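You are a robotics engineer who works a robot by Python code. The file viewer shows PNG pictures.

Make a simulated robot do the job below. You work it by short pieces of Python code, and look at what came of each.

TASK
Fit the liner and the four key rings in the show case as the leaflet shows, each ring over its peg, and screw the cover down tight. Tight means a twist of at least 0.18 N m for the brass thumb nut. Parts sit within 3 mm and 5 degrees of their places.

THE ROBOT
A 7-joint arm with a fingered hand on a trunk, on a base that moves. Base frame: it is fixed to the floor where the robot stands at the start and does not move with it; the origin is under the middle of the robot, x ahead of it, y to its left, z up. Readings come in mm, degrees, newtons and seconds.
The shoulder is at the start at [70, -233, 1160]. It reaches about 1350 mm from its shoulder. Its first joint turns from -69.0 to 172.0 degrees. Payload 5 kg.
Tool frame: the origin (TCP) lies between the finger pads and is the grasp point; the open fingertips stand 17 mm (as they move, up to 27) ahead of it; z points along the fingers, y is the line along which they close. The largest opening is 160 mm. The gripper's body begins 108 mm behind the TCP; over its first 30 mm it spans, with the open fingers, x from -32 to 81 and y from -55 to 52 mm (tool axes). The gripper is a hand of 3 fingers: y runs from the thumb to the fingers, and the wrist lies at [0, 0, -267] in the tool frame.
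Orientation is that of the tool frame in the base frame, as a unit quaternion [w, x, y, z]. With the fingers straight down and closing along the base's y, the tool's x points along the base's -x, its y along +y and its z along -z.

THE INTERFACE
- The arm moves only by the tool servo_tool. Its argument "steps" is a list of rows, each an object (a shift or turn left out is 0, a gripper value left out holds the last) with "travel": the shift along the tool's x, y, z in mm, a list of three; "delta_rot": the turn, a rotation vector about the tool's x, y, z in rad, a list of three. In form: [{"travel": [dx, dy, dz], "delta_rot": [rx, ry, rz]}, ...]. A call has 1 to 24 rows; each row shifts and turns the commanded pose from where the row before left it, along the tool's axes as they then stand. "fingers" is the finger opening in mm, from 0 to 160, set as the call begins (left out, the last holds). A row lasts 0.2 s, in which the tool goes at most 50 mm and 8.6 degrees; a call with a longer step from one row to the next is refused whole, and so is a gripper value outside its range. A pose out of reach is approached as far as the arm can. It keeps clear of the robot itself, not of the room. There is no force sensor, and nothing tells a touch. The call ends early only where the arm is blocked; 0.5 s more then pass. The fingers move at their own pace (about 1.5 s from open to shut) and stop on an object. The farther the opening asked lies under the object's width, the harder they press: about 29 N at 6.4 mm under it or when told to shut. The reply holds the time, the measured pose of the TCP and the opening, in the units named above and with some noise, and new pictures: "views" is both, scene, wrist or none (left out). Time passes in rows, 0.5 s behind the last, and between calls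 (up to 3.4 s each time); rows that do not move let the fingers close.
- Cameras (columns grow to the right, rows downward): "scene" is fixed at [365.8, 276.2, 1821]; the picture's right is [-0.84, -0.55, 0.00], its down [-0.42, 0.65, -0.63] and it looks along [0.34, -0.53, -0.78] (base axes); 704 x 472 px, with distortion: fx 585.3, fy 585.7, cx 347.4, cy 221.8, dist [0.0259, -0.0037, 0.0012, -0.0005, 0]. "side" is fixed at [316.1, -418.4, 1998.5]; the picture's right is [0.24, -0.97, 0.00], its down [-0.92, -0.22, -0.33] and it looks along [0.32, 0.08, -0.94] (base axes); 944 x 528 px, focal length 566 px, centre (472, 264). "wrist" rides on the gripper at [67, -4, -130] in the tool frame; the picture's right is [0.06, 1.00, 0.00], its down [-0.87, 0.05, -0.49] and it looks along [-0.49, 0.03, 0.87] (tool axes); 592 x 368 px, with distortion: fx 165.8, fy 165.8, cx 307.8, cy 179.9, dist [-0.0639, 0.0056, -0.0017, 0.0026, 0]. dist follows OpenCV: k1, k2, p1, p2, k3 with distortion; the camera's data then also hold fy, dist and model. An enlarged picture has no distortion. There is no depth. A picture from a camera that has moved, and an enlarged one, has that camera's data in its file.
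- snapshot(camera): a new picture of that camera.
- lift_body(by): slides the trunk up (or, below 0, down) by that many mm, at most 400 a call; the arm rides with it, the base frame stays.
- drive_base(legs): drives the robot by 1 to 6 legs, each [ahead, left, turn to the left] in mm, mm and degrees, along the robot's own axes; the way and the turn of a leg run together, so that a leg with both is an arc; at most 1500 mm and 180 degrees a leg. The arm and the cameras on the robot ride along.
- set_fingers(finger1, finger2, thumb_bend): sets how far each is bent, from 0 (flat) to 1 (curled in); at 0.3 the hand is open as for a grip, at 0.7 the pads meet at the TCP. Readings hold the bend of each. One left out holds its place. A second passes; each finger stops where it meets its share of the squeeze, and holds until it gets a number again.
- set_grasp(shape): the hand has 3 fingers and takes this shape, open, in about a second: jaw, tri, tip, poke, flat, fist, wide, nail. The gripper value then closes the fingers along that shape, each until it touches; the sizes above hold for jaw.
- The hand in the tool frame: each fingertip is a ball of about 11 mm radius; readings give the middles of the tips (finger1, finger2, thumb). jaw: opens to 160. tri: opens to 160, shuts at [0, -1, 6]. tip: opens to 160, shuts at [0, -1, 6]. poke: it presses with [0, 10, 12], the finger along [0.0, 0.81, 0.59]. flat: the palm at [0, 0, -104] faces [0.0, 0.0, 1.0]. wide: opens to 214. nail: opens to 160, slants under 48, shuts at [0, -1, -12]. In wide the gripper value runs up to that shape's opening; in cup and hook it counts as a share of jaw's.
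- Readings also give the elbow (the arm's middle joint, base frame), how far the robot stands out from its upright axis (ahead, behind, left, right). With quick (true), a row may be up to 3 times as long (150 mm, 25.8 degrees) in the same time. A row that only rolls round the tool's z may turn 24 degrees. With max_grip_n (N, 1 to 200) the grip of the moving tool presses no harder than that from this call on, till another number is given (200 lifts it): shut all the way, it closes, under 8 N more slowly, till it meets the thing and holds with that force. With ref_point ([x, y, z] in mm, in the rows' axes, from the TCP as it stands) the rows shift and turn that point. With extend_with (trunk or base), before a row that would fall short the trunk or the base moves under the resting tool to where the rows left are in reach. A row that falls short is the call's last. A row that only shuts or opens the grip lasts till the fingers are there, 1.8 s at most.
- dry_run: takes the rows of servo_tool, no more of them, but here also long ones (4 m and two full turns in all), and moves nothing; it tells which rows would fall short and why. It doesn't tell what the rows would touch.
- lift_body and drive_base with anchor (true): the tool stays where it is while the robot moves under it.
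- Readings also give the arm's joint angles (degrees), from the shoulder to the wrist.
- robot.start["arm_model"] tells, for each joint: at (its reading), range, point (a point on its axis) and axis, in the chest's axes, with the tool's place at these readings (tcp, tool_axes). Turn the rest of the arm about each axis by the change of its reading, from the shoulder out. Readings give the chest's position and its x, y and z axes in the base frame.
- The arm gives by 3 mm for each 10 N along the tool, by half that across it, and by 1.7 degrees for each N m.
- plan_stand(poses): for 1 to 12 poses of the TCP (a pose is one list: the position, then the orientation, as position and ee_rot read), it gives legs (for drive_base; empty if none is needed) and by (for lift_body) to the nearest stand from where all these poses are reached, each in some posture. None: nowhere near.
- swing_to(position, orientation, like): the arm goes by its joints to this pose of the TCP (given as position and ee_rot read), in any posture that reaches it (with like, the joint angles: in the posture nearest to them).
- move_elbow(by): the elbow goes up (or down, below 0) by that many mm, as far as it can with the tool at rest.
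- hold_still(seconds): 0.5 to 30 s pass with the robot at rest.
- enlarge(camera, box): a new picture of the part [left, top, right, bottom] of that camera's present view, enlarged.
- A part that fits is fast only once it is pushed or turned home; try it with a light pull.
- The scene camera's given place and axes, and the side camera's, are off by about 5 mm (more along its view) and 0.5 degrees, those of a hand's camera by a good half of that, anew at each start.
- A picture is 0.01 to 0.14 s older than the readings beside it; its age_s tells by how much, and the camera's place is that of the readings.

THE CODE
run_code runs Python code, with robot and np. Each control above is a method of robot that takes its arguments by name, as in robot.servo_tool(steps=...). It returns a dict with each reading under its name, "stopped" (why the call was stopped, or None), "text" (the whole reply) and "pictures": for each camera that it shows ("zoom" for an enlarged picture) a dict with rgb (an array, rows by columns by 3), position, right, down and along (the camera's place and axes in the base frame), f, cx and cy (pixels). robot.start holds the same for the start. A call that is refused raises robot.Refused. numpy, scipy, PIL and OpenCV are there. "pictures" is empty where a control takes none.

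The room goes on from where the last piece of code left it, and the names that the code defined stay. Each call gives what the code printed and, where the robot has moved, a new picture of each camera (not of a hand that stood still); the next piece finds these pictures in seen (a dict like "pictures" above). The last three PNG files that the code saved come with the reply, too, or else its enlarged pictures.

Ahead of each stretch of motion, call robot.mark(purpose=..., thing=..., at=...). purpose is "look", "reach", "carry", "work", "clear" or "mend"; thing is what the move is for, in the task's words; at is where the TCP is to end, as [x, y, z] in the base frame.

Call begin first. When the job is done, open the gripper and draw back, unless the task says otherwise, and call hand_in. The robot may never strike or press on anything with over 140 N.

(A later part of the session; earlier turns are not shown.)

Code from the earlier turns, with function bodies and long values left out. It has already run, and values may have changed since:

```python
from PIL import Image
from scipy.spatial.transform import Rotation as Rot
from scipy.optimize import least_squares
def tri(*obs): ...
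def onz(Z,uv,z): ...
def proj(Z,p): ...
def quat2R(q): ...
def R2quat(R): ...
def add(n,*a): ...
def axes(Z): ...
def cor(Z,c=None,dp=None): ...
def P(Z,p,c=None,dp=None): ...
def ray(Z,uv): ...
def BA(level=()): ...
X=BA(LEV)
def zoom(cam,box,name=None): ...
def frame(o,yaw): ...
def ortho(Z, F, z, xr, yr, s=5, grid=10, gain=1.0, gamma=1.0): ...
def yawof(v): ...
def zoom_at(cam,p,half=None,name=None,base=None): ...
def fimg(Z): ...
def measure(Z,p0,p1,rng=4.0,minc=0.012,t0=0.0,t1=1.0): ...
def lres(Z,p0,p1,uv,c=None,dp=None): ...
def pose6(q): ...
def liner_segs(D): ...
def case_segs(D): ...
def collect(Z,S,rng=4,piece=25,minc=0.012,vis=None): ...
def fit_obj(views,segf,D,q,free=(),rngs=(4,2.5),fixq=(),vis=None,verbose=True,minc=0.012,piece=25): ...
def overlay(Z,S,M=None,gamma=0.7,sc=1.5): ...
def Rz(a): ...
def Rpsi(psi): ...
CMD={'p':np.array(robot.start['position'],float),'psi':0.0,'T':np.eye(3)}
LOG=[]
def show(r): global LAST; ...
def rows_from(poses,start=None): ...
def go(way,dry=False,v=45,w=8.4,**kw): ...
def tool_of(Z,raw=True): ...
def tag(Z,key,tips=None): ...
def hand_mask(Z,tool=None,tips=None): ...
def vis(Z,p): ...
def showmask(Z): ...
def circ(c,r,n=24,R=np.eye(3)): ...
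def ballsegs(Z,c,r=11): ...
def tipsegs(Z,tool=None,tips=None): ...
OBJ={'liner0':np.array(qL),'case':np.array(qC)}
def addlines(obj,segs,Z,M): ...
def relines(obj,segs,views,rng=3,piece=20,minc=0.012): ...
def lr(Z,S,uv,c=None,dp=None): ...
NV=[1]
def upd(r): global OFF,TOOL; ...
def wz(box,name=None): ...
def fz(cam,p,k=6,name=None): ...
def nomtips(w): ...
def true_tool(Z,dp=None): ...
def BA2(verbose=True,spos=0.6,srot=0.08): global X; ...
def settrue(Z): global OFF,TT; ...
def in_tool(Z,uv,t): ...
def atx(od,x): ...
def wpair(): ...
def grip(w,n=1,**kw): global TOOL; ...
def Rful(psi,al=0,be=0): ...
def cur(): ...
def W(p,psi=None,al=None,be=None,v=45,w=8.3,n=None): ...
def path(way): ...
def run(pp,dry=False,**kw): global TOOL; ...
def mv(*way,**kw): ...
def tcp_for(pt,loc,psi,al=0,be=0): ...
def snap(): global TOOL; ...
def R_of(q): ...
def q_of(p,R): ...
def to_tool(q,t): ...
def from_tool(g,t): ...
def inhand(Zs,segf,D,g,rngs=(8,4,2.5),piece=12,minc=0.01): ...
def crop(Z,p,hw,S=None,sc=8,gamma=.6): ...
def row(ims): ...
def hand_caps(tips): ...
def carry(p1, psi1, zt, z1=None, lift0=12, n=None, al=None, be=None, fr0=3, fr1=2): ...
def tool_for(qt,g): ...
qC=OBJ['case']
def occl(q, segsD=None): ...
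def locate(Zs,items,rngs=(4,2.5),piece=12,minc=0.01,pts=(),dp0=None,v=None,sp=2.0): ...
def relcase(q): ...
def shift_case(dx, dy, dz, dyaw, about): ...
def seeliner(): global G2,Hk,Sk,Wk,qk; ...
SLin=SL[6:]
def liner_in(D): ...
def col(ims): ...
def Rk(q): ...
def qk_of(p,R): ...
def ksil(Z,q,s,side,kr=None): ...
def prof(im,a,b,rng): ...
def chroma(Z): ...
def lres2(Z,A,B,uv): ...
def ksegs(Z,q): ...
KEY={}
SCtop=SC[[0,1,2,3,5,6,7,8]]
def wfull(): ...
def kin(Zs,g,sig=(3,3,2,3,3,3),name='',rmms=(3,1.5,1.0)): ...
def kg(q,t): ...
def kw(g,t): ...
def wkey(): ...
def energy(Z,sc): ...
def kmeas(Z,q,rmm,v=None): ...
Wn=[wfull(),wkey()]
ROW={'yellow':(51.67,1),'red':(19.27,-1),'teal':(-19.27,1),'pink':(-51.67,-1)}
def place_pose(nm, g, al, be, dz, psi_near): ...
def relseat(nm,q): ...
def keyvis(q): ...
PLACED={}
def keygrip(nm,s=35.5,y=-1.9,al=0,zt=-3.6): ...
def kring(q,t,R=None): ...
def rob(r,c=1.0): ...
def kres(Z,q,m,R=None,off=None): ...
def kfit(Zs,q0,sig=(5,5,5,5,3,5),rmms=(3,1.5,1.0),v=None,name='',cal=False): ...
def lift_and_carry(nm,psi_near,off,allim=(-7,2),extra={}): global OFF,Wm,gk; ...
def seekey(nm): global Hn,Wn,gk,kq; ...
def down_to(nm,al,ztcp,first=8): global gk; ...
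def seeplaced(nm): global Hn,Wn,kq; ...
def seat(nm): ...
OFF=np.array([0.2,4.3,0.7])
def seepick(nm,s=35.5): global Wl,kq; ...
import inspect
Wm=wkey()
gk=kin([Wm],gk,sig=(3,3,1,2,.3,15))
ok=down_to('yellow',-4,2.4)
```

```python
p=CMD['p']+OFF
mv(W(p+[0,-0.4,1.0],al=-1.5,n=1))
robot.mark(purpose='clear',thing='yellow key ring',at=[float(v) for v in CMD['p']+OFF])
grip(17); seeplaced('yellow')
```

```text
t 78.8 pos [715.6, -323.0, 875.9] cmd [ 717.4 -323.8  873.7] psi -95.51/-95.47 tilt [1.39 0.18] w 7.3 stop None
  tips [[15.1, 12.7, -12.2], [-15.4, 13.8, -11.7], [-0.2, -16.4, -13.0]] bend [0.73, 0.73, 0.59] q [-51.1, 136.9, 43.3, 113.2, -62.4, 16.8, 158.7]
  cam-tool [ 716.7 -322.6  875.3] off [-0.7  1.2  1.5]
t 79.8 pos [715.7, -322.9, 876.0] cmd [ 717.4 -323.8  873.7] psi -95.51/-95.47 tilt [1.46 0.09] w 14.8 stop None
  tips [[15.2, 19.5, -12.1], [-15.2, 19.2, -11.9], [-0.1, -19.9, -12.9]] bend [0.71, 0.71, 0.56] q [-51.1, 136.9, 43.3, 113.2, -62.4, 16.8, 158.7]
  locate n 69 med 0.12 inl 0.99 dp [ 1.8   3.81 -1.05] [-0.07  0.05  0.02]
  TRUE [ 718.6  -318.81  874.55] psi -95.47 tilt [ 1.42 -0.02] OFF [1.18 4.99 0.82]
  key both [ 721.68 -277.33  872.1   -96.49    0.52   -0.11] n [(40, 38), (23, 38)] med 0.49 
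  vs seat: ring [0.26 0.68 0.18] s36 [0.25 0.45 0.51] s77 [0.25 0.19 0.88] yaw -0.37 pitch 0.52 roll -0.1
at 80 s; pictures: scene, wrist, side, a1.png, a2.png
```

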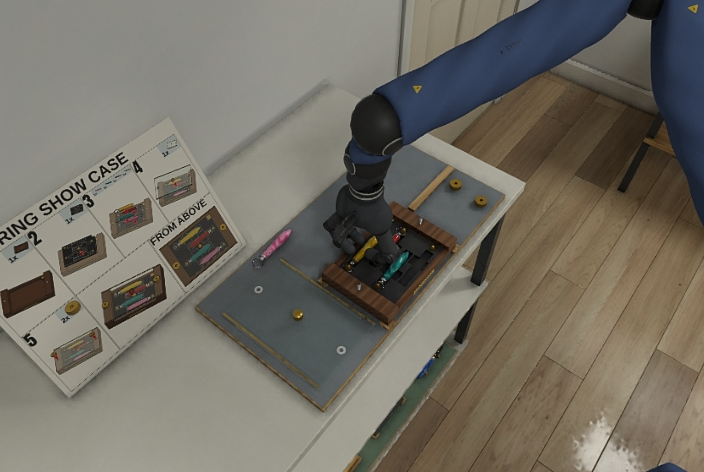

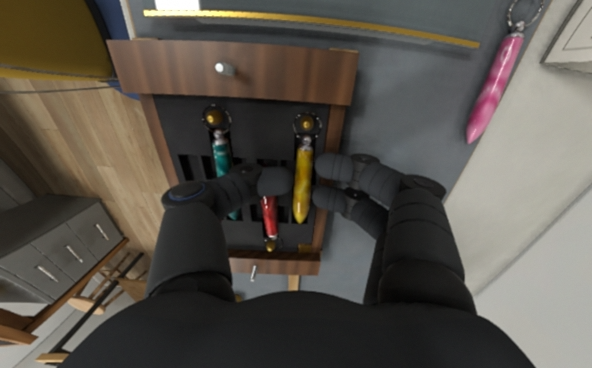

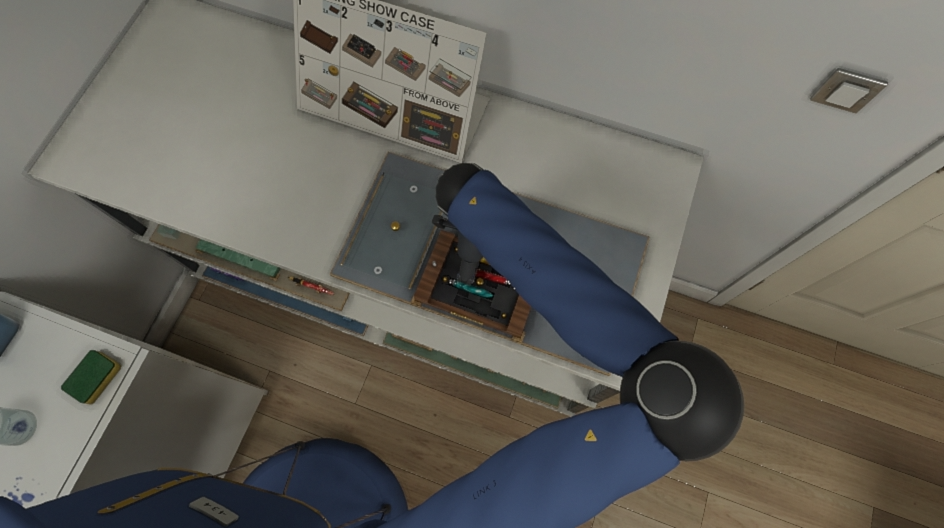

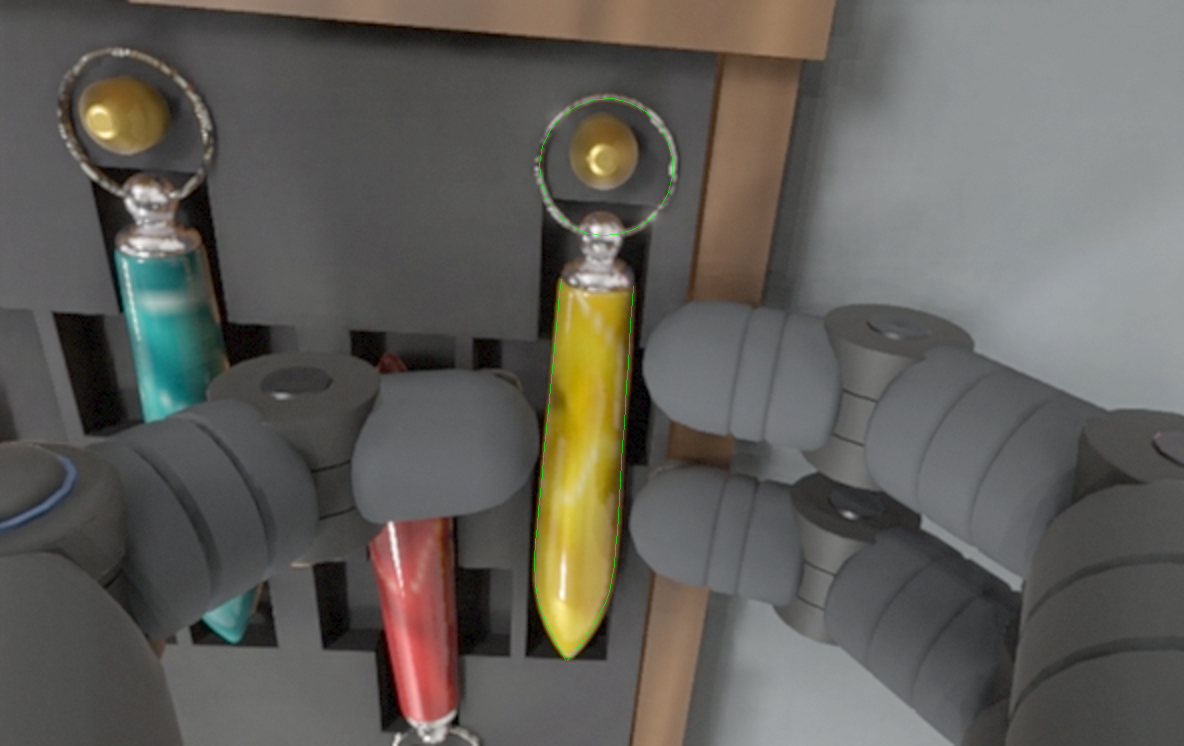

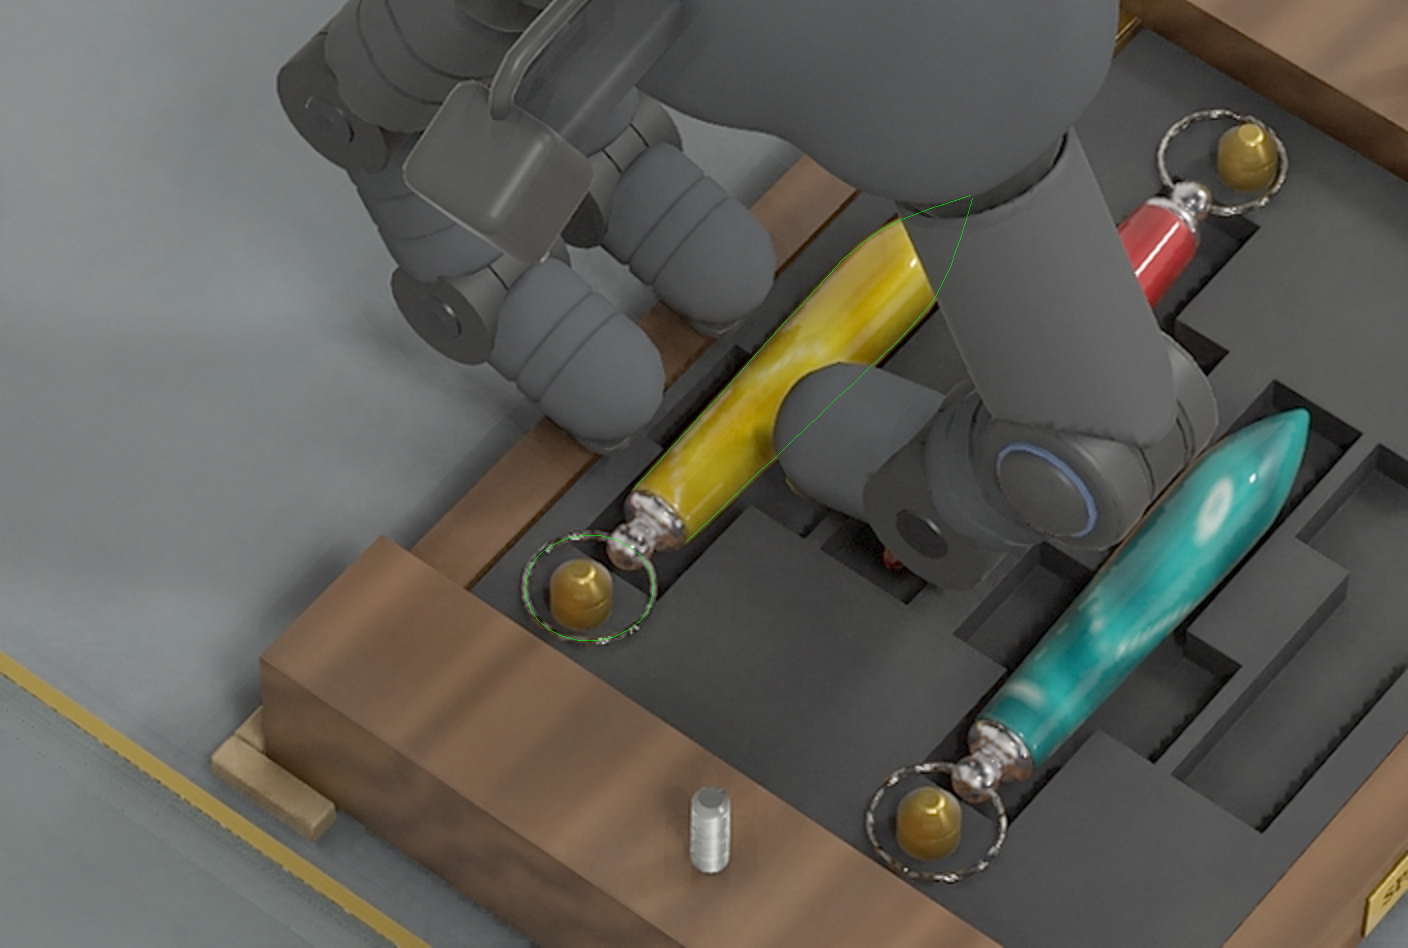

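```python
print(PLACED)
Hr=fz('scene',seat('red')[:3]+30*Rk(seat('red'))[:,0],6); Hr['tool']=TT
Wr=wz([225,150,345,275])
locate([Wr,Wn[0]],[(qC,SCtop),(OBJ['liner'],SLin)],dp0=np.r_[CMD['p']+OFF-TOOL[0],0,0,0],rngs=(4,2),v=keyvis(list(PLACED.values())))
q0=PLACED['red'].copy(); q0[0]+=2.5; q0[3]+=1.5
kr=kfit([Wr,Hr],q0,sig=(3,2,1,2,1,15),name='red'); relseat('red',kr); relseat('red',PLACED['red'])
overlay(Wr,ksegs(Wr,kr),sc=2,gamma=.6).save('a1.png'); overlay(Hr,ksegs(Hr,kr),sc=2,gamma=.6).save('a2.png')
```

```text
{'red': array([ 674.922, -409.835,  871.936,   84.41 ,   -1.587,   -1.573]), 'teal': array([ 650.589, -268.806,  872.133,  -96.789,   -1.168,    0.643]), 'yellow': array([ 721.677, -277.33 ,  872.1  ,  -96.489,    0.517,   -0.109])}
  locate n 82 med 0.13 inl 0.99 dp [ 1.83  3.72 -1.07] [-0.02  0.07  0.03]
  TRUE [ 718.61 -318.8   874.49] psi -95.46 tilt [1.4  0.02] OFF [1.18 4.99 0.75]
  key red [ 677.95 -410.13  872.4    87.33   -0.03    0.16] n [(19, 33), (2, 35)] med 0.41 
  vs seat: ring [-0.97 -3.76  0.48] s36 [-1.03 -1.59  0.46] s77 [-1.11  0.87  0.44] yaw 3.45 pitch -0.03 roll 0.2
  vs seat: ring [-0.99 -0.72  0.02] s36 [-1.01 -0.39 -0.98] s77 [-1.02 -0.01 -2.11] yaw 0.53 pitch -1.59 roll -1.6
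at 80 s; pictures: a1.png, a2.png
```

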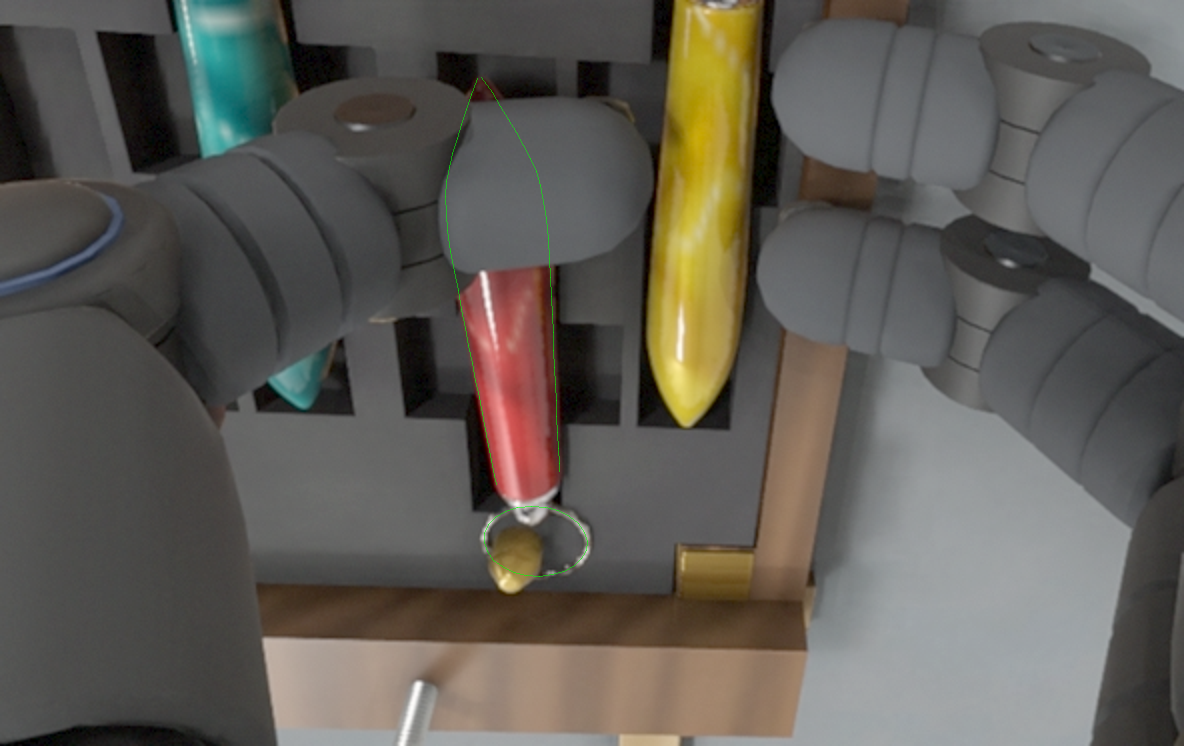

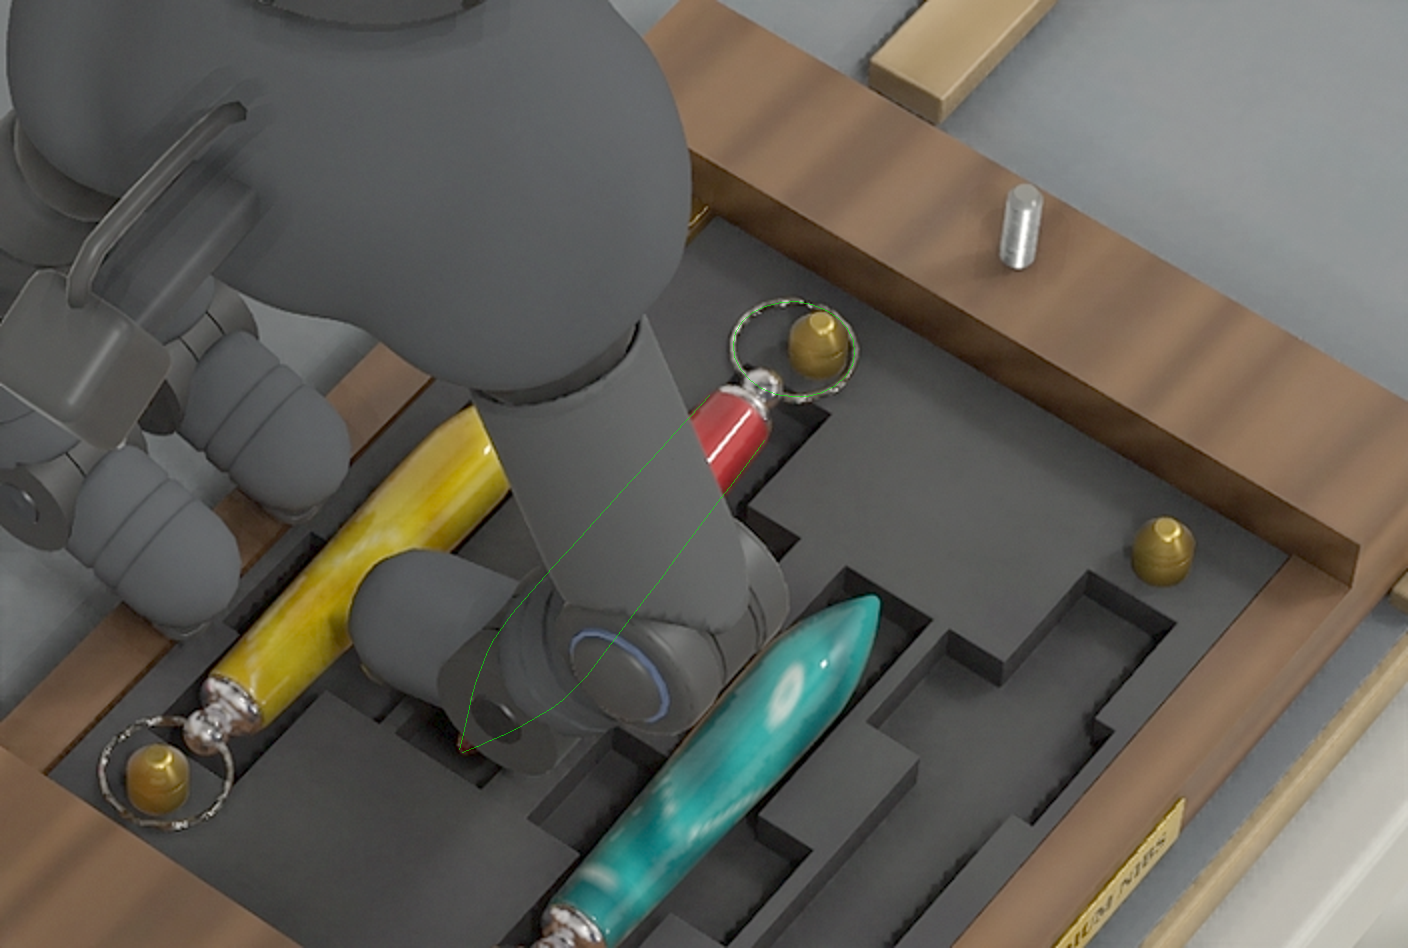

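```python
PLACED['red']=kr
import json
am=robot.start['arm_model']; print(json.dumps(am)[:2500])
print({k:v for k,v in LAST.items() if k not in('pictures','text')})
Hp=fz('scene',KEY['pink'][:3]+45*Rk(KEY['pink'])[:,0],6); Hp['tool']=TT
Sp=fz('side',KEY['pink'][:3]+45*Rk(KEY['pink'])[:,0],6); Sp['tool']=TT
Wp=wz([440,0,570,160]); Wp['dp']=Wr['dp']
kp=kfit([Hp,Sp,Wp],KEY['pink'],sig=(3,3,.3,2,.05,10),name='pink')
row([overlay(Z,ksegs(Z,kp),sc=1,gamma=.7) for Z in (Hp,Sp,Wp)]).save('a1.png')
```

```text
{"at": [-3.53, 122.79, -0.38, 92.43, -83.81, 32.17, 5.2], "range": [[-66.0, 170.0], [-23.0, 147.0], [-147.0, 147.0], [2.0, 144.0], [-84.0, 84.0], [-115.0, 115.0], [-172.0, 172.0]], "point": [[67.2, -138.0, 1.6], [67.2, -226.0, 2.1], [72.6, -367.0, 94.1], [122.8, -696.3, 306.2], [548.0, -714.5, 289.4], [552.8, -765.4, 210.3], [553.0, -766.0, 155.3]], "axis": [[0.0, -1.0, 0.0063], [-0.9982, 0.0004, 0.0592], [0.032, -0.8373, 0.5458], [0.0564, 0.5468, 0.8354], [0.0744, -0.8367, 0.5426], [0.9959, 0.0903, 0.0027], [0.0038, -0.0118, -0.9999]], "slides": [false, false, false, false, false, false, false], "tcp": [553.8, -768.5, -56.4], "tool_axes": [[-1.0, 0.0003, -0.0038], [0.0003, 0.9999, -0.0118], [0.0038, -0.0118, -0.9999]]}
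{'stopped': None, 't': 79.8, 'position': [715.7, -322.9, 876.0], 'ee_rot': [0.008, 0.74, 0.672, 0.01], 'width': 14.8, 'shape': 'nail', 'bend': [0.71, 0.71, 0.56], 'fingertips': [[15.2, 19.5, -12.1], [-15.2, 19.2, -11.9], [-0.1, -19.9, -12.9]], 'joint angles': [-51.1, 136.9, 43.3, 113.2, -62.4, 16.8, 158.7], 'elbow': [421.7, -595.4, 1404.2], "joints allow a turn about the tool's z of": [10.0, -330.0], 'trunk travel left (down, up)': [-550.0, 390.0], 'robot x, y, heading': [-1.5, 1.2, -0.1], 'stands out': [799.0, 280.0, 280.0, 704.0], 'chest position': [4.6, -4.6, 1159.8], 'chest axes': [[1.0, 0.0, -0.0041], [0.0, 1.0, 0.0044], [0.0041, -0.0044, 1.0]]}
  key pink [ 886.97 -195.96  856.87  -94.06    1.56    9.46] n [(46, 38), (0, 16), (46, 22)] med 0.39
at 80 s; pictures: none, as the robot has not moved
```

```python
AT=np.array(am['at']);RG=np.array(am['range']);PT=np.array(am['point']);AX=np.array(am['axis']);AX/=np.linalg.norm(AX,axis=1)[:,None]
def FK(q,ch=None,dz=0):
    ch=ch or LAST; C=np.array(ch['chest axes']).T; c=np.array(ch['chest position'])+[0,0,dz]
    R=np.eye(3);t=np.zeros(3);pts=[]
    for i in range(7):
        pts.append(R@PT[i]+t)
        Ri=Rot.from_rotvec(AX[i]*np.radians(q[i]-AT[i])).as_matrix()
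        t=R@(PT[i]-Ri@PT[i])+t; R=R@Ri
    return c+C@(R@np.array(am['tcp'])+t), C@R@np.array(am['tool_axes']).T, np.array([c+C@p for p in pts])
p_,R_,pts=FK(LAST['joint angles']); print(p_,LAST['position'],pts[3],LAST['elbow']); print(R_.round(3),Rful(CMD['psi'],CMD['al'],0).round(3))
def IK(p,R,q0,fix=None,dz=0,w=0.002):
    def f(q):
        a,b,_=FK(q,dz=dz); r=[(a-p)/1.0,np.degrees(Rot.from_matrix(b@R.T).as_rotvec())*3,(q-q0)*w]
        if fix: r.append([(q[fix[0]]-fix[1])*3])
        return np.concatenate(r)
    s=least_squares(f,q0); return s.x,np.linalg.norm(s.fun[:6])
KEY['pink']=kp
q0=np.array(LAST['joint angles'])
for al in (0,-5,-10):
  p,psi=keygrip('pink',40,-2.1,al,-3.5)
  for dz in (0,-100,100):
    print('al',al,'dz',dz)
    for j3 in (43,35,25,15,5):
        q,e=IK(p,Rful(psi,al),q0,(2,j3),dz); print('   ',q.round(1),round(e,2),FK(q,dz=dz)[2][3].round(0), 'OK' if ((q>RG[:,0])&(q<RG[:,1])).all() else '')
```

```text
[ 713.057 -316.057  880.019] [715.7, -322.9, 876.0] [ 422.272 -594.953 1407.967] [421.7, -595.4, 1404.2]
[[ 0.096  0.995  0.027]
 [ 0.995 -0.096 -0.005]
 [-0.002  0.027 -1.   ]] [[ 0.095  0.995  0.026]
 [ 0.995 -0.095 -0.002]
 [ 0.     0.026 -1.   ]]
al 0 dz 0
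    [-61.2 155.   43.   86.  -57.6  28.1 152.4] 0.0 [ 541. -444. 1387.] 
    [-57.7 158.4  35.   87.2 -49.2  31.7 156.6] 0.0 [ 537. -416. 1418.] 
    [-54.  163.6  25.   88.5 -37.1  35.4 163.1] 0.0 [ 532. -374. 1452.] 
    [-51.3 169.5  15.   89.6 -23.2  38.2 170.7] 0.0 [ 527. -322. 1478.] 
    [-49.8 176.1   5.   90.3  -8.1  39.7 179.1] 0.0 [ 525. -265. 1493.] 
al 0 dz -100
    [-54.4 155.8  43.   85.1 -62.   34.4 150.1] 0.0 [ 514. -437. 1342.] 
    [-50.9 159.1  35.   86.4 -53.1  38.3 154.5] 0.0 [ 505. -410. 1372.] 
    [-47.2 164.1  25.   88.  -40.2  42.3 161.3] 0.0 [ 495. -368. 1405.] 
    [-44.4 169.9  15.   89.3 -25.3  45.3 169.4] 0.0 [ 486. -319. 1431.] 
    [-42.9 176.2   5.   90.   -8.9  46.8 178.7] 0.0 [ 482. -263. 1445.] 
al 0 dz 100
    [-68.6 155.1  43.   84.6 -53.9  22.6 153. ] 0.0 [ 566. -443. 1425.] 
    [-65.2 158.5  35.   85.7 -45.9  26.  157.3] 0.0 [ 566. -416. 1455.] 
    [-61.6 163.6  25.   86.9 -34.4  29.6 163.7] 0.0 [ 566. -373. 1489.] 
    [-59.  169.6  15.   87.9 -21.5  32.3 171.1] 0.0 [ 566. -322. 1514.] 
    [-57.6 176.1   5.   88.5  -7.4  33.7 179.3] 0.0 [ 566. -265. 1528.] 
al -5 dz 0
    [-59.9 153.3  43.   90.3 -54.9  21.8 155.3] 0.0 [ 530. -459. 1393.] 
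    [-56.3 157.   35.   91.3 -46.8  25.1 159.2] 0.0 [ 526. -430. 1426.] 
    [-52.5 162.4  25.   92.5 -35.3  28.6 165. ] 0.0 [ 522. -384. 1462.] 
    [-49.8 168.9  15.   93.4 -22.2  31.2 171.9] 0.0 [ 518. -329. 1489.] 
    [-48.3 176.    5.   93.9  -7.9  32.6 179.6] 0.0 [ 516. -266. 1505.] 
al -5 dz -100
    [-52.9 154.   43.   89.6 -58.7  28.5 153.7] 0.0 [ 501. -453. 1349.] 
    [-49.3 157.6  35.   90.7 -50.2  32.  157.7] 0.0 [ 492. -424. 1381.] 
    [-45.5 162.9  25.   92.  -37.9  35.7 163.8] 0.0 [ 482. -380. 1416.] 
    [-42.7 169.2  15.   93.1 -23.9  38.5 171. ] 0.0 [ 474. -326. 1442.] 
    [-41.2 176.1   5.   93.7  -8.5  40.  179.2] 0.0 [ 470. -265. 1457.] 
al -5 dz 100
    [-67.6 153.4  43.   88.9 -51.4  16.  155.4] 0.0 [ 557. -459. 1431.] 
    [-64.1 157.1  35.   89.8 -43.7  19.2 159.5] 0.0 [ 558. -429. 1462.] 
    [-60.4 162.5  25.   90.8 -32.9  22.6 165.4] 0.0 [ 559. -383. 1498.] 
    [-57.7 169.   15.   91.6 -20.6  25.1 172.2] 0.0 [ 559. -328. 1525.] 
    [-56.3 176.1   5.   92.1  -7.3  26.5 179.7] 0.0 [ 559. -265. 1540.] 
al -10 dz 0
    [-59.  151.7  43.   94.4 -52.8  15.4 157.6] 0.0 [ 521. -473. 1398.] 
    [-55.3 155.6  35.   95.2 -44.9  18.4 161.2] 0.0 [ 517. -442. 1431.] 
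    [-51.4 161.4  25.   96.1 -33.9  21.7 166.6] 0.0 [ 513. -394. 1469.] 
    [-48.5 168.3  15.   96.9 -21.4  24.1 172.9] 0.0 [ 510. -334. 1498.] 
    [-47.  175.9   5.   97.3  -7.8  25.5 180. ] 0.0 [ 508. -266. 1515.] 
al -10 dz -100
    [-51.7 152.4  43.   93.8 -56.2  22.4 156.5] 0.0 [ 489. -468. 1354.] 
    [-48.  156.1  35.   94.7 -47.9  25.5 160.2] 0.0 [ 481. -437. 1387.] 
    [-44.  161.8  25.   95.8 -36.2  29.  165.8] 0.0 [ 471. -390. 1424.] 
    [-41.2 168.6  15.   96.7 -22.9  31.6 172.3] 0.0 [ 463. -332. 1452.] 
    [-39.6 176.    5.   97.2  -8.3  33.  179.7] 0.0 [ 459. -265. 1468.] 
al -10 dz 100
    [-66.9 151.9  43.   92.8 -49.4   9.4 157.3] 0.0 [ 550. -472. 1434.] 
    [-63.2 155.7  35.   93.6 -42.   12.3 161.1] 0.0 [ 551. -441. 1467.] 
    [-59.4 161.5  25.   94.4 -31.6  15.5 166.7] 0.0 [ 552. -393. 1504.] 
    [-56.6 168.4  15.   95.1 -19.9  17.8 173.1] 0.0 [ 553. -334. 1533.] 
    [-55.2 176.    5.   95.5  -7.2  19.2 180.1] 0.0 [ 554. -266. 1549.]
at 80 s; pictures: none, as the robot has not moved
```

```python
def best(p,R,dz=0,q0=None,sh=np.zeros(3)):
    q0=np.array(LAST['joint angles']) if q0 is None else np.array(q0,float); out=[]
    q=q0.copy()
    for j3 in np.arange(10,100,3.):
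        q,e=IK(p-sh,R,q,(2,j3),dz)
        m=np.minimum(q-RG[:,0],RG[:,1]-q)
        if e<0.5: out.append((m[:6].min(),q))
    out.sort(key=lambda a:-a[0]); return out[0] if out else (None,None)
tg={'pink':(keygrip('pink',40,-2.1,0,-3.5)[0],-94,0),'pink-8':(keygrip('pink',40,-2.1,-8,-3.5)[0],-94,-8),'pinkpl':(np.array([608,-360,874.]),84,0),
 'coverpick':(X['cknob']+[0,0,-12],0,0),'coverpickHi':(X['cknob']+[0,0,60],0,0),'coverpl':(np.array([663,-339,895.]),84,0),'nut1':(X['nut1'],0,0),'nut2':(X['nut2'],0,0),'sL':(X['studL'],0,0),'sR':(X['studR'],0,0)}
for dz in (0,-100,-200):
    print('dz',dz)
    for k,(p,psi,al) in tg.items():
        qq=np.array(LAST['joint angles']); qq[6]=62-psi
        m,q=best(p,Rful(psi,al),dz,qq); print('  ',k,round(m,1),q.round(0))
```

```text
dz 0
   pink -3.2 [-69. 150.  58.  84. -71.  21. 146.]
   pink-8 -1.0 [-66. 148.  55.  91. -64.  13. 152.]
   pinkpl 18.5 [-44. 129.  37. 125. -63.  14. -20.]
   coverpick -1.7 [-68. 148.  67. 107. -74.  15.  73.]
   coverpickHi -0.4 [-66. 147.  73. 106. -81.  19.  72.]
   coverpl 16.0 [-50. 131.  46. 118. -68.  17. -22.]
   nut1 23.9 [-31. 123.  13. 107. -60.  20.  35.]
   nut2 18.1 [-23. 116.  10. 116. -66.  15.  37.]
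   sL 8.6 [-56. 138.  55. 118. -69.  17.  72.]
   sR 19.3 [-39. 127.  31. 116. -65.  19.  52.]
dz -100
   pink -2.2 [-68. 149.  70.  81. -85.  20. 141.]
   pink-8 0.9 [-65. 146.  67.  89. -77.  14. 148.]
   pinkpl 16.7 [-33. 130.  37. 124. -67.  24. -21.]
   coverpick -0.2 [-65. 147.  76. 105. -84.  20.  71.]
   coverpickHi -1.6 [-58. 149.  73. 103. -84.  27.  69.]
   coverpl 13.4 [-39. 134.  43. 117. -70.  27. -23.]
   nut1 19.8 [-22. 127.  10. 107. -63.  28.  34.]
   nut2 12.5 [-14. 120.  10. 115. -72.  23.  36.]
   sL 8.5 [-49. 138.  58. 116. -74.  26.  70.]
   sR 16.3 [-29. 131.  28. 115. -67.  28.  51.]
dz -200
   pink -4.4 [-60. 151.  67.  77. -88.  27. 137.]
   pink-8 -0.1 [-60. 147.  70.  85. -84.  18. 144.]
   pinkpl 12.7 [-25. 133.  37. 121. -71.  34. -24.]
   coverpick -2.1 [-56. 149.  73. 102. -86.  29.  68.]
   coverpickHi -4.3 [-49. 151.  70.  98. -87.  35.  64.]
   coverpl 9.6 [-31. 136.  43. 113. -74.  35. -27.]
   nut1 15.4 [-16. 132.  10. 103. -68.  36.  30.]
   nut2 8.9 [ -8. 125.  10. 112. -75.  32.  32.]
   sL 5.6 [-41. 140.  58. 112. -78.  34.  66.]
   sR 12.3 [-22. 134.  28. 111. -72.  37.  47.]
at 80 s; pictures: none, as the robot has not moved
```

```python
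print(seen['scene']['position'],robot.start['pictures']['scene']['position'],seen['side']['position'],robot.start['pictures']['side']['position'])
for th in (8,12,16):
    print('turn',th)
    for k,(p,psi,al) in tg.items():
        qq=np.array(LAST['joint angles']); qq[6]=62-psi
        m,q=best(Rz(-th)@p,Rful(psi-th,al),0,qq); print('  ',k,round(m,1),q.round(0))
qt=lambda R:[float(v) for v in np.roll(Rot.from_matrix(R).as_quat(),1)]
print(robot.plan_stand(poses=[[*map(float,p),*qt(Rful(psi,al))] for p,psi,al in tg.values()])['text'])
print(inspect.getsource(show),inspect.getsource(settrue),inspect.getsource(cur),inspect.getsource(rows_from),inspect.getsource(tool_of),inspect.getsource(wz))
```

```text
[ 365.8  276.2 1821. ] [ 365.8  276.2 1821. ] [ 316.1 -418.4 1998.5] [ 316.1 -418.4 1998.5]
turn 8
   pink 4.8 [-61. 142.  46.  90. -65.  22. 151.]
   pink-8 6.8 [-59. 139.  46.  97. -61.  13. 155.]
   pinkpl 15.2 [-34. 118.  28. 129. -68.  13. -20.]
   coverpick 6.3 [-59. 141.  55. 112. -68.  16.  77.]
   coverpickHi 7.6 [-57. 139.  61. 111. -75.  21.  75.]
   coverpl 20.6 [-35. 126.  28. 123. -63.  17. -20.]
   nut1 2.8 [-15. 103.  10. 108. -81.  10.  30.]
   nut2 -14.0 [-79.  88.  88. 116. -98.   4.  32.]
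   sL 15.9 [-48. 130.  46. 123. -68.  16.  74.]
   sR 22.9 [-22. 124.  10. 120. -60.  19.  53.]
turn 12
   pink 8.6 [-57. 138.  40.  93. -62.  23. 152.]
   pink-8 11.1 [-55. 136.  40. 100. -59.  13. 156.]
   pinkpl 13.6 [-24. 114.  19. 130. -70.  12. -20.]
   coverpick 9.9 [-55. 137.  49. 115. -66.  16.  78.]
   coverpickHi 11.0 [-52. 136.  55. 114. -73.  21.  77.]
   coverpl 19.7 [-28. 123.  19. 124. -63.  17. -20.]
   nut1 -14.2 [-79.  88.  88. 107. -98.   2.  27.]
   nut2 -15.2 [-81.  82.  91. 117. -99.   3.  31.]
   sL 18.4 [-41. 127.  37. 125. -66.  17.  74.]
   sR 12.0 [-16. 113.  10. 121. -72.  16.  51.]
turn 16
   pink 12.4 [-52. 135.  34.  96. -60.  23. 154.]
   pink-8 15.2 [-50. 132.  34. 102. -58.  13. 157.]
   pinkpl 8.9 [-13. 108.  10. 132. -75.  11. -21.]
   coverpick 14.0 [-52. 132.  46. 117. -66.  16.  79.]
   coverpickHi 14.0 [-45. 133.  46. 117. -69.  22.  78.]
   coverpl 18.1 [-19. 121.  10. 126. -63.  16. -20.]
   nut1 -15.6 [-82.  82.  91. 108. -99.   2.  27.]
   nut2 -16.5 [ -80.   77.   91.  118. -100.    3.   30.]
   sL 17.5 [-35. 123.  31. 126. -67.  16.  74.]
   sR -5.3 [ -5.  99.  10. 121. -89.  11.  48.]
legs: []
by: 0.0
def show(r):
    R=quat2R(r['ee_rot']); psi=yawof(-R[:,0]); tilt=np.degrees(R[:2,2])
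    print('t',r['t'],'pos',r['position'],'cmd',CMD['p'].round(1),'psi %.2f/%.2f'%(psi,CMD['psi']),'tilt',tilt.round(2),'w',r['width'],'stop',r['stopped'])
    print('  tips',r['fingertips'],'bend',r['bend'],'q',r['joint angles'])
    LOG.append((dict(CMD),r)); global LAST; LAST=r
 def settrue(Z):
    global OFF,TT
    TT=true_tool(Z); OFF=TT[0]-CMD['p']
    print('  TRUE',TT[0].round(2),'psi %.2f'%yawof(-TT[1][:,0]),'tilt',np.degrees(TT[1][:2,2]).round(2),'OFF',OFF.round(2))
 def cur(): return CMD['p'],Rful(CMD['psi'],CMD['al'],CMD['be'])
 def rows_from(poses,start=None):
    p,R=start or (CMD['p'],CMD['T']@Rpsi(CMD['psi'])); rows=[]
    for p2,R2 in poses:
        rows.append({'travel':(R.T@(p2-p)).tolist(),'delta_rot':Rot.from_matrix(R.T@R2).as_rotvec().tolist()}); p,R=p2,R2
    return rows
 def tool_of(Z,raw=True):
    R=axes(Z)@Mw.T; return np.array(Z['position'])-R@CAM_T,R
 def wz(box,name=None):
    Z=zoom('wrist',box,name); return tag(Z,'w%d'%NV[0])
at 80 s; pictures: scene, wrist, side
```

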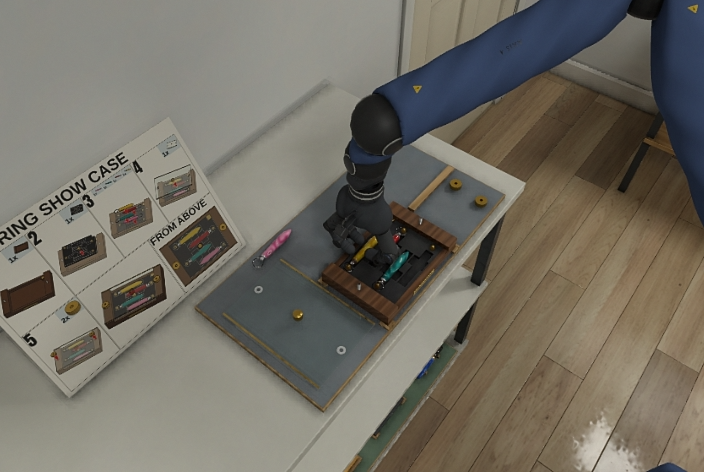

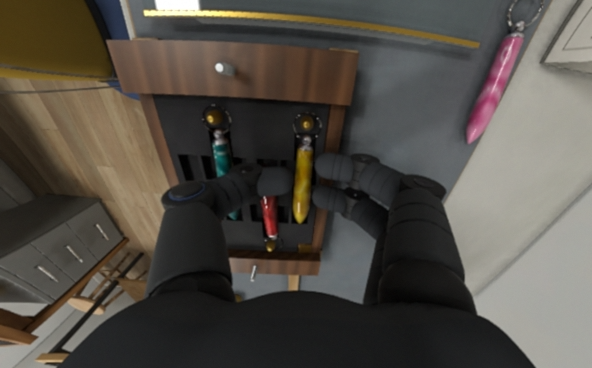

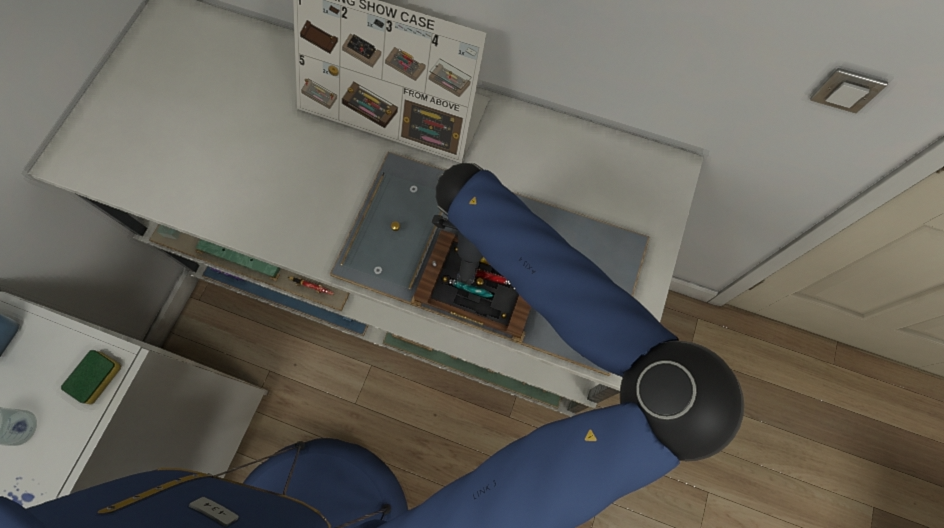

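```python
def best(p,R,dz=0,q0=None):
    q0=np.array(LAST['joint angles']) if q0 is None else np.array(q0,float); out=[]
    for rng in (np.arange(40,100,3.),np.arange(40,-50,-3.)):
        q=q0.copy()
        for j3 in rng:
            q,e=IK(p,R,q,(2,j3),dz)
            m=np.minimum(q-RG[:,0],RG[:,1]-q)
            if e<0.5: out.append((m[:6].min(),q))
    out.sort(key=lambda a:-a[0]); return out[0] if out else (None,None)
for th in (0,6,8):
    print('turn',th)
    for k in ('pink-8','coverpick','nut1','nut2','sR'):
        p,psi,al=tg[k]
        qq=np.array(LAST['joint angles']); qq[6]=62-psi
        m,q=best(Rz(-th)@p,Rful(psi-th,al),0,qq); print('  ',k,round(m,1),q.round(0))
print([ (np.round(c['p']).tolist(),r['joint angles'][:6]) for c,r in LOG[::4]])
```

```text
turn 0
   pink-8 -1.0 [-66. 148.  55.  91. -64.  13. 152.]
   coverpick -1.7 [-68. 148.  67. 107. -74.  15.  73.]
   nut1 23.9 [-31. 123.  13. 107. -60.  20.  35.]
   nut2 25.0 [-21. 121.   4. 117. -59.  17.  39.]
   sR 19.3 [-39. 127.  31. 116. -65.  19.  52.]
turn 6
   pink-8 4.7 [-61. 141.  49.  96. -62.  13. 154.]
   coverpick 4.5 [-61. 143.  58. 111. -69.  16.  76.]
   nut1 24.7 [-18. 122.  -5. 110. -55.  20.  36.]
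   nut2 25.1 [ -7. 122. -14. 119. -55.  17.  38.]
   sR 22.3 [-27. 124.  16. 119. -62.  19.  53.]
turn 8
   pink-8 6.8 [-59. 139.  46.  97. -61.  13. 155.]
   coverpick 6.3 [-59. 141.  55. 112. -68.  16.  77.]
   nut1 24.7 [-13. 119.  -8. 110. -59.  19.  35.]
   nut2 -2.5 [ 17.  99. -17. 117. -86.   8.  33.]
   sR 22.9 [-22. 124.  10. 120. -60.  19.  53.]
[([559.0, -782.0, 1091.0], [-3.6, 122.8, -0.3, 92.4, -83.8, 32.3]), ([794.0, -578.0, 878.0], [-45.2, 135.8, 20.8, 90.1, -55.1, 29.5]), ([786.0, -577.0, 910.0], [-42.1, 135.9, 19.9, 91.2, -56.7, 31.5]), ([785.0, -569.0, 879.0], [-45.7, 135.6, 22.0, 90.4, -57.2, 30.8]), ([785.0, -569.0, 897.0], [-44.6, 135.7, 22.3, 90.2, -58.8, 31.8]), ([780.0, -579.0, 870.0], [-44.1, 135.5, 18.4, 92.3, -53.2, 29.2]), ([666.0, -338.0, 881.0], [-49.3, 132.3, 44.6, 118.9, -66.4, 16.3]), ([665.0, -338.0, 891.0], [-48.8, 132.0, 45.4, 119.1, -67.3, 16.8]), ([804.0, -435.0, 855.0], [-51.0, 140.2, 30.8, 96.5, -55.6, 25.2]), ([677.0, -380.0, 872.0], [-44.6, 138.3, 30.6, 112.0, -58.5, 27.0]), ([802.0, -309.0, 853.0], [-60.9, 145.4, 48.2, 94.7, -69.2, 24.9]), ([649.0, -307.0, 872.0], [-51.3, 131.9, 48.0, 124.7, -65.8, 9.4]), ([618.0, -518.0, 870.0], [-32.8, 112.3, 26.8, 116.5, -67.2, 16.3]), ([717.0, -324.0, 874.0], [-51.1, 136.9, 43.3, 113.2, -62.4, 16.8])]
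at 80 s; pictures: none, as the robot has not moved
```

```python
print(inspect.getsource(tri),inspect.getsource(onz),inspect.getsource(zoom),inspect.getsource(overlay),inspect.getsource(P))
La=zoom('scene',[140,100,300,300]); Lb=zoom('side',[420,10,520,200])
Image.fromarray(La['rgb']).save('a1.png'); Image.fromarray(Lb['rgb']).save('a2.png')
```

```text
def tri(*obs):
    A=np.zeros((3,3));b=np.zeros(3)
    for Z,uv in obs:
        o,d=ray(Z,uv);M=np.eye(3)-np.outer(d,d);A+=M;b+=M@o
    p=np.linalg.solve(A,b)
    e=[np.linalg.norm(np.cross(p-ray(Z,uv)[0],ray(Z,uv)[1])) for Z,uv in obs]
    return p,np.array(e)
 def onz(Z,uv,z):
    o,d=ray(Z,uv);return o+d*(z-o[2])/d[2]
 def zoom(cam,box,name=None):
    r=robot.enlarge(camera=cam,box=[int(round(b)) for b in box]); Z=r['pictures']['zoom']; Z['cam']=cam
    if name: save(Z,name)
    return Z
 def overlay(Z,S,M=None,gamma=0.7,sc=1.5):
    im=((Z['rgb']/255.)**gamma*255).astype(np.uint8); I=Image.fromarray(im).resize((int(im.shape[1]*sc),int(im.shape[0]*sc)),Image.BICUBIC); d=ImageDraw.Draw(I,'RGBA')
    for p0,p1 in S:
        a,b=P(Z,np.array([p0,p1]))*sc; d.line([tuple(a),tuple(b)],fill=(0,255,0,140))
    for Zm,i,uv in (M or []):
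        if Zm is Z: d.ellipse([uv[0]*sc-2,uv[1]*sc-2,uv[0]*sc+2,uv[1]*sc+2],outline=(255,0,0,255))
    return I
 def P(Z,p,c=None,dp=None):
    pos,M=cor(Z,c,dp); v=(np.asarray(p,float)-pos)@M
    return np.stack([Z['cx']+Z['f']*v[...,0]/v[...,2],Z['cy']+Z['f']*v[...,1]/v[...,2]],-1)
at 80 s; pictures: a1.png, a2.png
```

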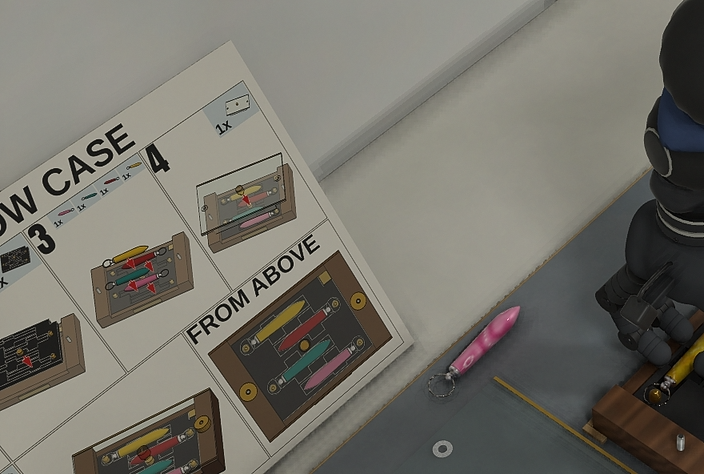

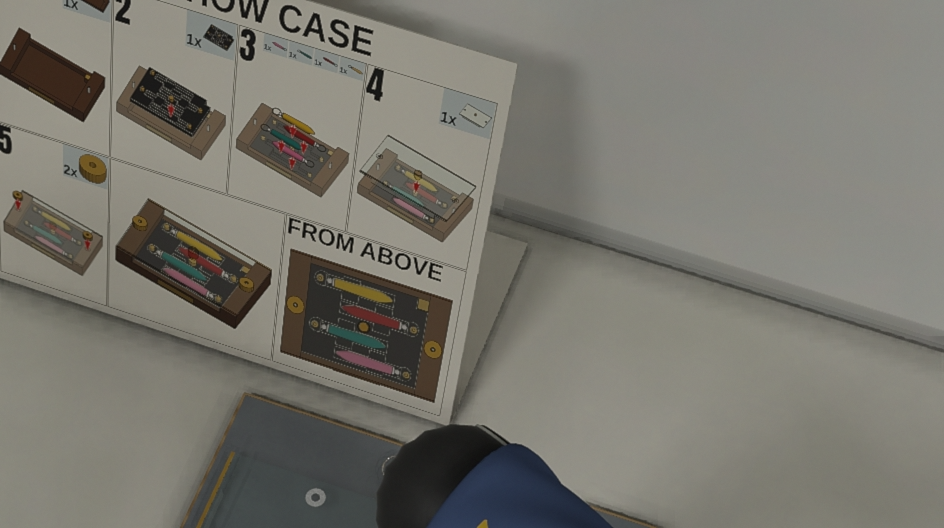

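```python
print(tri((La,(231,40)),(Lb,(517,64))),tri((La,(413,344)),(Lb,(450,424))))
p,psi=keygrip('pink',36.5,-1.7,-5,-3.4); print(p,psi)
```

```text
(array([1092.079, -243.404, 1108.124]), array([0.108, 0.108])) (array([ 946.466, -226.434,  839.087]), array([1.168, 1.168]))
[ 886.366 -232.499  854.629] -94.06163892089069
at 80 s; pictures: none, as the robot has not moved
```

```python
p=CMD['p']+OFF
robot.mark(purpose='clear',thing='yellow key ring',at=[float(p[0]),float(p[1]),915.0])
mv(W(p+[0,0,14],n=1),W([p[0]+4,p[1]+2,916],al=-5,n=1))
b0=np.array(LAST['robot x, y, heading']); p0=np.array(LAST['position']); R0=quat2R(LAST['ee_rot'])
pp_,psi_=keygrip('pink',36.5,-1.7,-5,-3.4)
robot.mark(purpose='reach',thing='pink key ring',at=[float(v) for v in pp_])
r=robot.drive_base(legs=[[0,0,6]]); print(r['text']); show(r)
print(r['pictures']['scene']['position'])
```

```text
t 80.8 pos [720.0, -320.8, 914.3] cmd [ 721.4 -321.8  915.2] psi -95.60/-95.47 tilt [ 5.01 -0.41] w 15.1 stop None
  tips [[15.2, 19.5, -12.1], [-15.2, 19.2, -11.9], [-0.1, -19.9, -12.9]] bend [0.71, 0.71, 0.56] q [-47.8, 136.1, 44.6, 115.0, -63.8, 15.7, 159.7]
  cam-tool [ 721.6 -320.5  915.3] off [0.1 1.3 0.1]
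t: 81.8
position: [748.6, -244.6, 916.2]
ee_rot: [0.031, 0.703, 0.709, 0.032]
width: 15.1
shape: nail
bend: [0.71, 0.71, 0.56]
fingertips: [[15.2, 19.5, -12.1], [-15.2, 19.2, -11.9], [-0.1, -19.9, -12.9]]
joint angles: [-47.7, 136.0, 44.5, 115.1, -63.8, 15.6, 159.7]
elbow: [459.4, -557.9, 1425.1]
trunk travel left (down, up): [-550.0, 390.0]
robot x, y, heading: [-2.4, 2.5, 6.0]
stands out: [798.0, 280.0, 280.0, 710.0]
chest position: [4.4, -5.4, 1159.6]
chest axes: [[0.9946, 0.1039, -0.0034], [-0.1039, 0.9946, 0.0049], [0.0039, -0.0046, 1.0]]
t 81.8 pos [748.6, -244.6, 916.2] cmd [ 721.4 -321.8  915.2] psi -89.51/-95.47 tilt [5.1 0.1] w 15.1 stop None
  tips [[15.2, 19.5, -12.1], [-15.2, 19.2, -11.9], [-0.1, -19.9, -12.9]] bend [0.71, 0.71, 0.56] q [-47.7, 136.0, 44.5, 115.1, -63.8, 15.6, 159.7]
[ 365.8  276.2 1821. ]
at 82 s; pictures: scene, wrist, side
```

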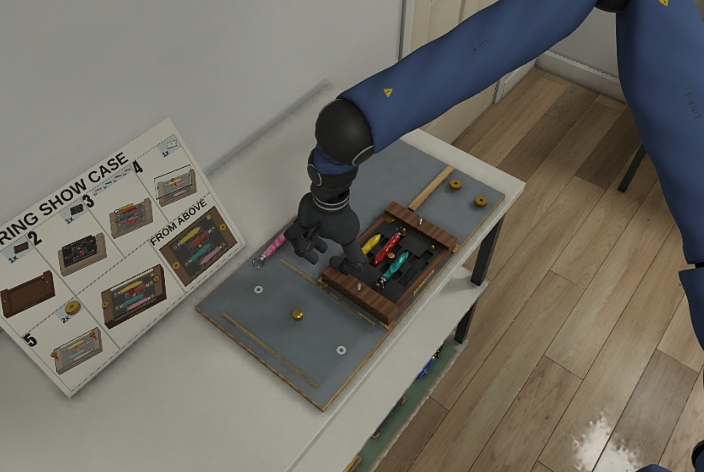

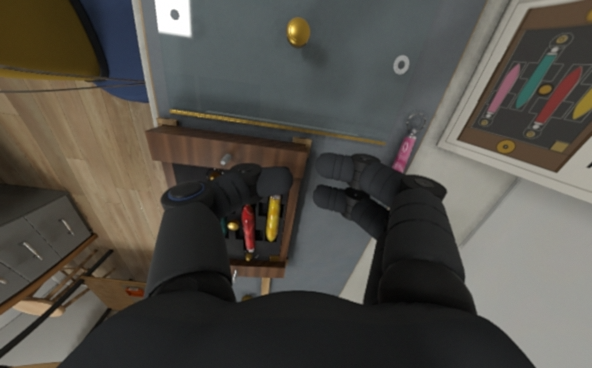

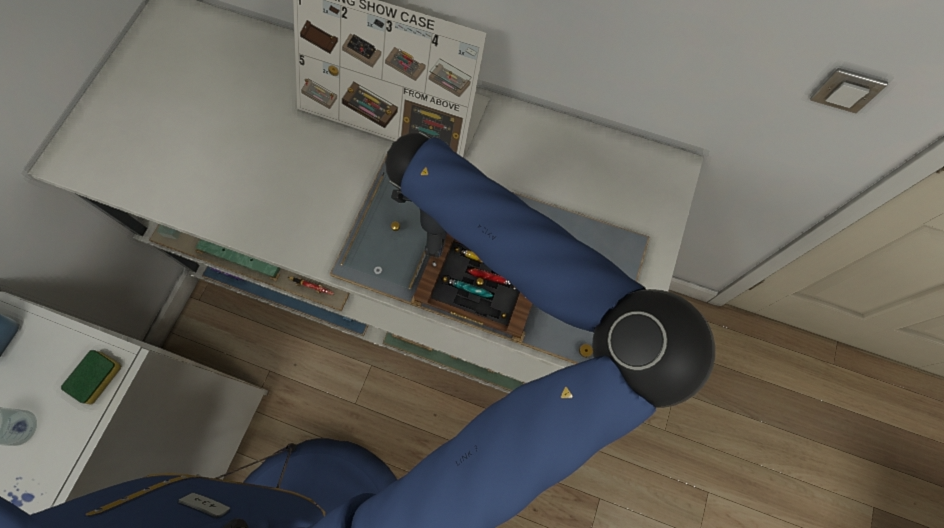

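```python
dth=6.03
CMD['p']=Rz(dth)@CMD['p']; CMD['psi']+=dth; OFF=Rz(dth)@OFF
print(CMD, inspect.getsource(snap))
snap(); NV[0]+=1
print(TOOL[0], yawof(-TOOL[1][:,0]))
Wa=[wz([130,100,330,290]),wz([130,0,440,170])]
locate(Wa,[(qC,SCtop),(OBJ['liner'],SLin)],dp0=np.r_[CMD['p']+OFF-TOOL[0],0,0,0],rngs=(6,4,2),v=keyvis(list(PLACED.values())),sp=4)
Wk=wz([268,5,328,62]); Wk['dp']=Wa[0]['dp']
CV={'w0':Wa[1],'wk0':Wk}
overlay(Wa[0],np.r_[pose6(qC)(SCtop),pose6(OBJ['liner'])(SLin)],sc=2,gamma=.7).save('a1.png')
overlay(Wa[1],[],sc=2,gamma=.8).save('a2.png'); overlay(Wk,[],sc=1.5,gamma=.8).save('a3.png')
```

```text
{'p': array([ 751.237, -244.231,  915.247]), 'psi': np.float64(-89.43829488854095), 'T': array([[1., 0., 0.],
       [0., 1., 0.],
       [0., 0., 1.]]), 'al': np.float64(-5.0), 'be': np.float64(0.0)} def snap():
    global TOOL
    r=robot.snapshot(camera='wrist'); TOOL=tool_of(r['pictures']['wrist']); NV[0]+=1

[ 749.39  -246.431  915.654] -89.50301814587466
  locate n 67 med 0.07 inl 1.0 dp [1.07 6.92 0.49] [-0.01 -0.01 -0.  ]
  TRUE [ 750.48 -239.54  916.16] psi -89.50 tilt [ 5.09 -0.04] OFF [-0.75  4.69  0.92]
at 82 s; pictures: a1.png, a2.png, a3.png
```

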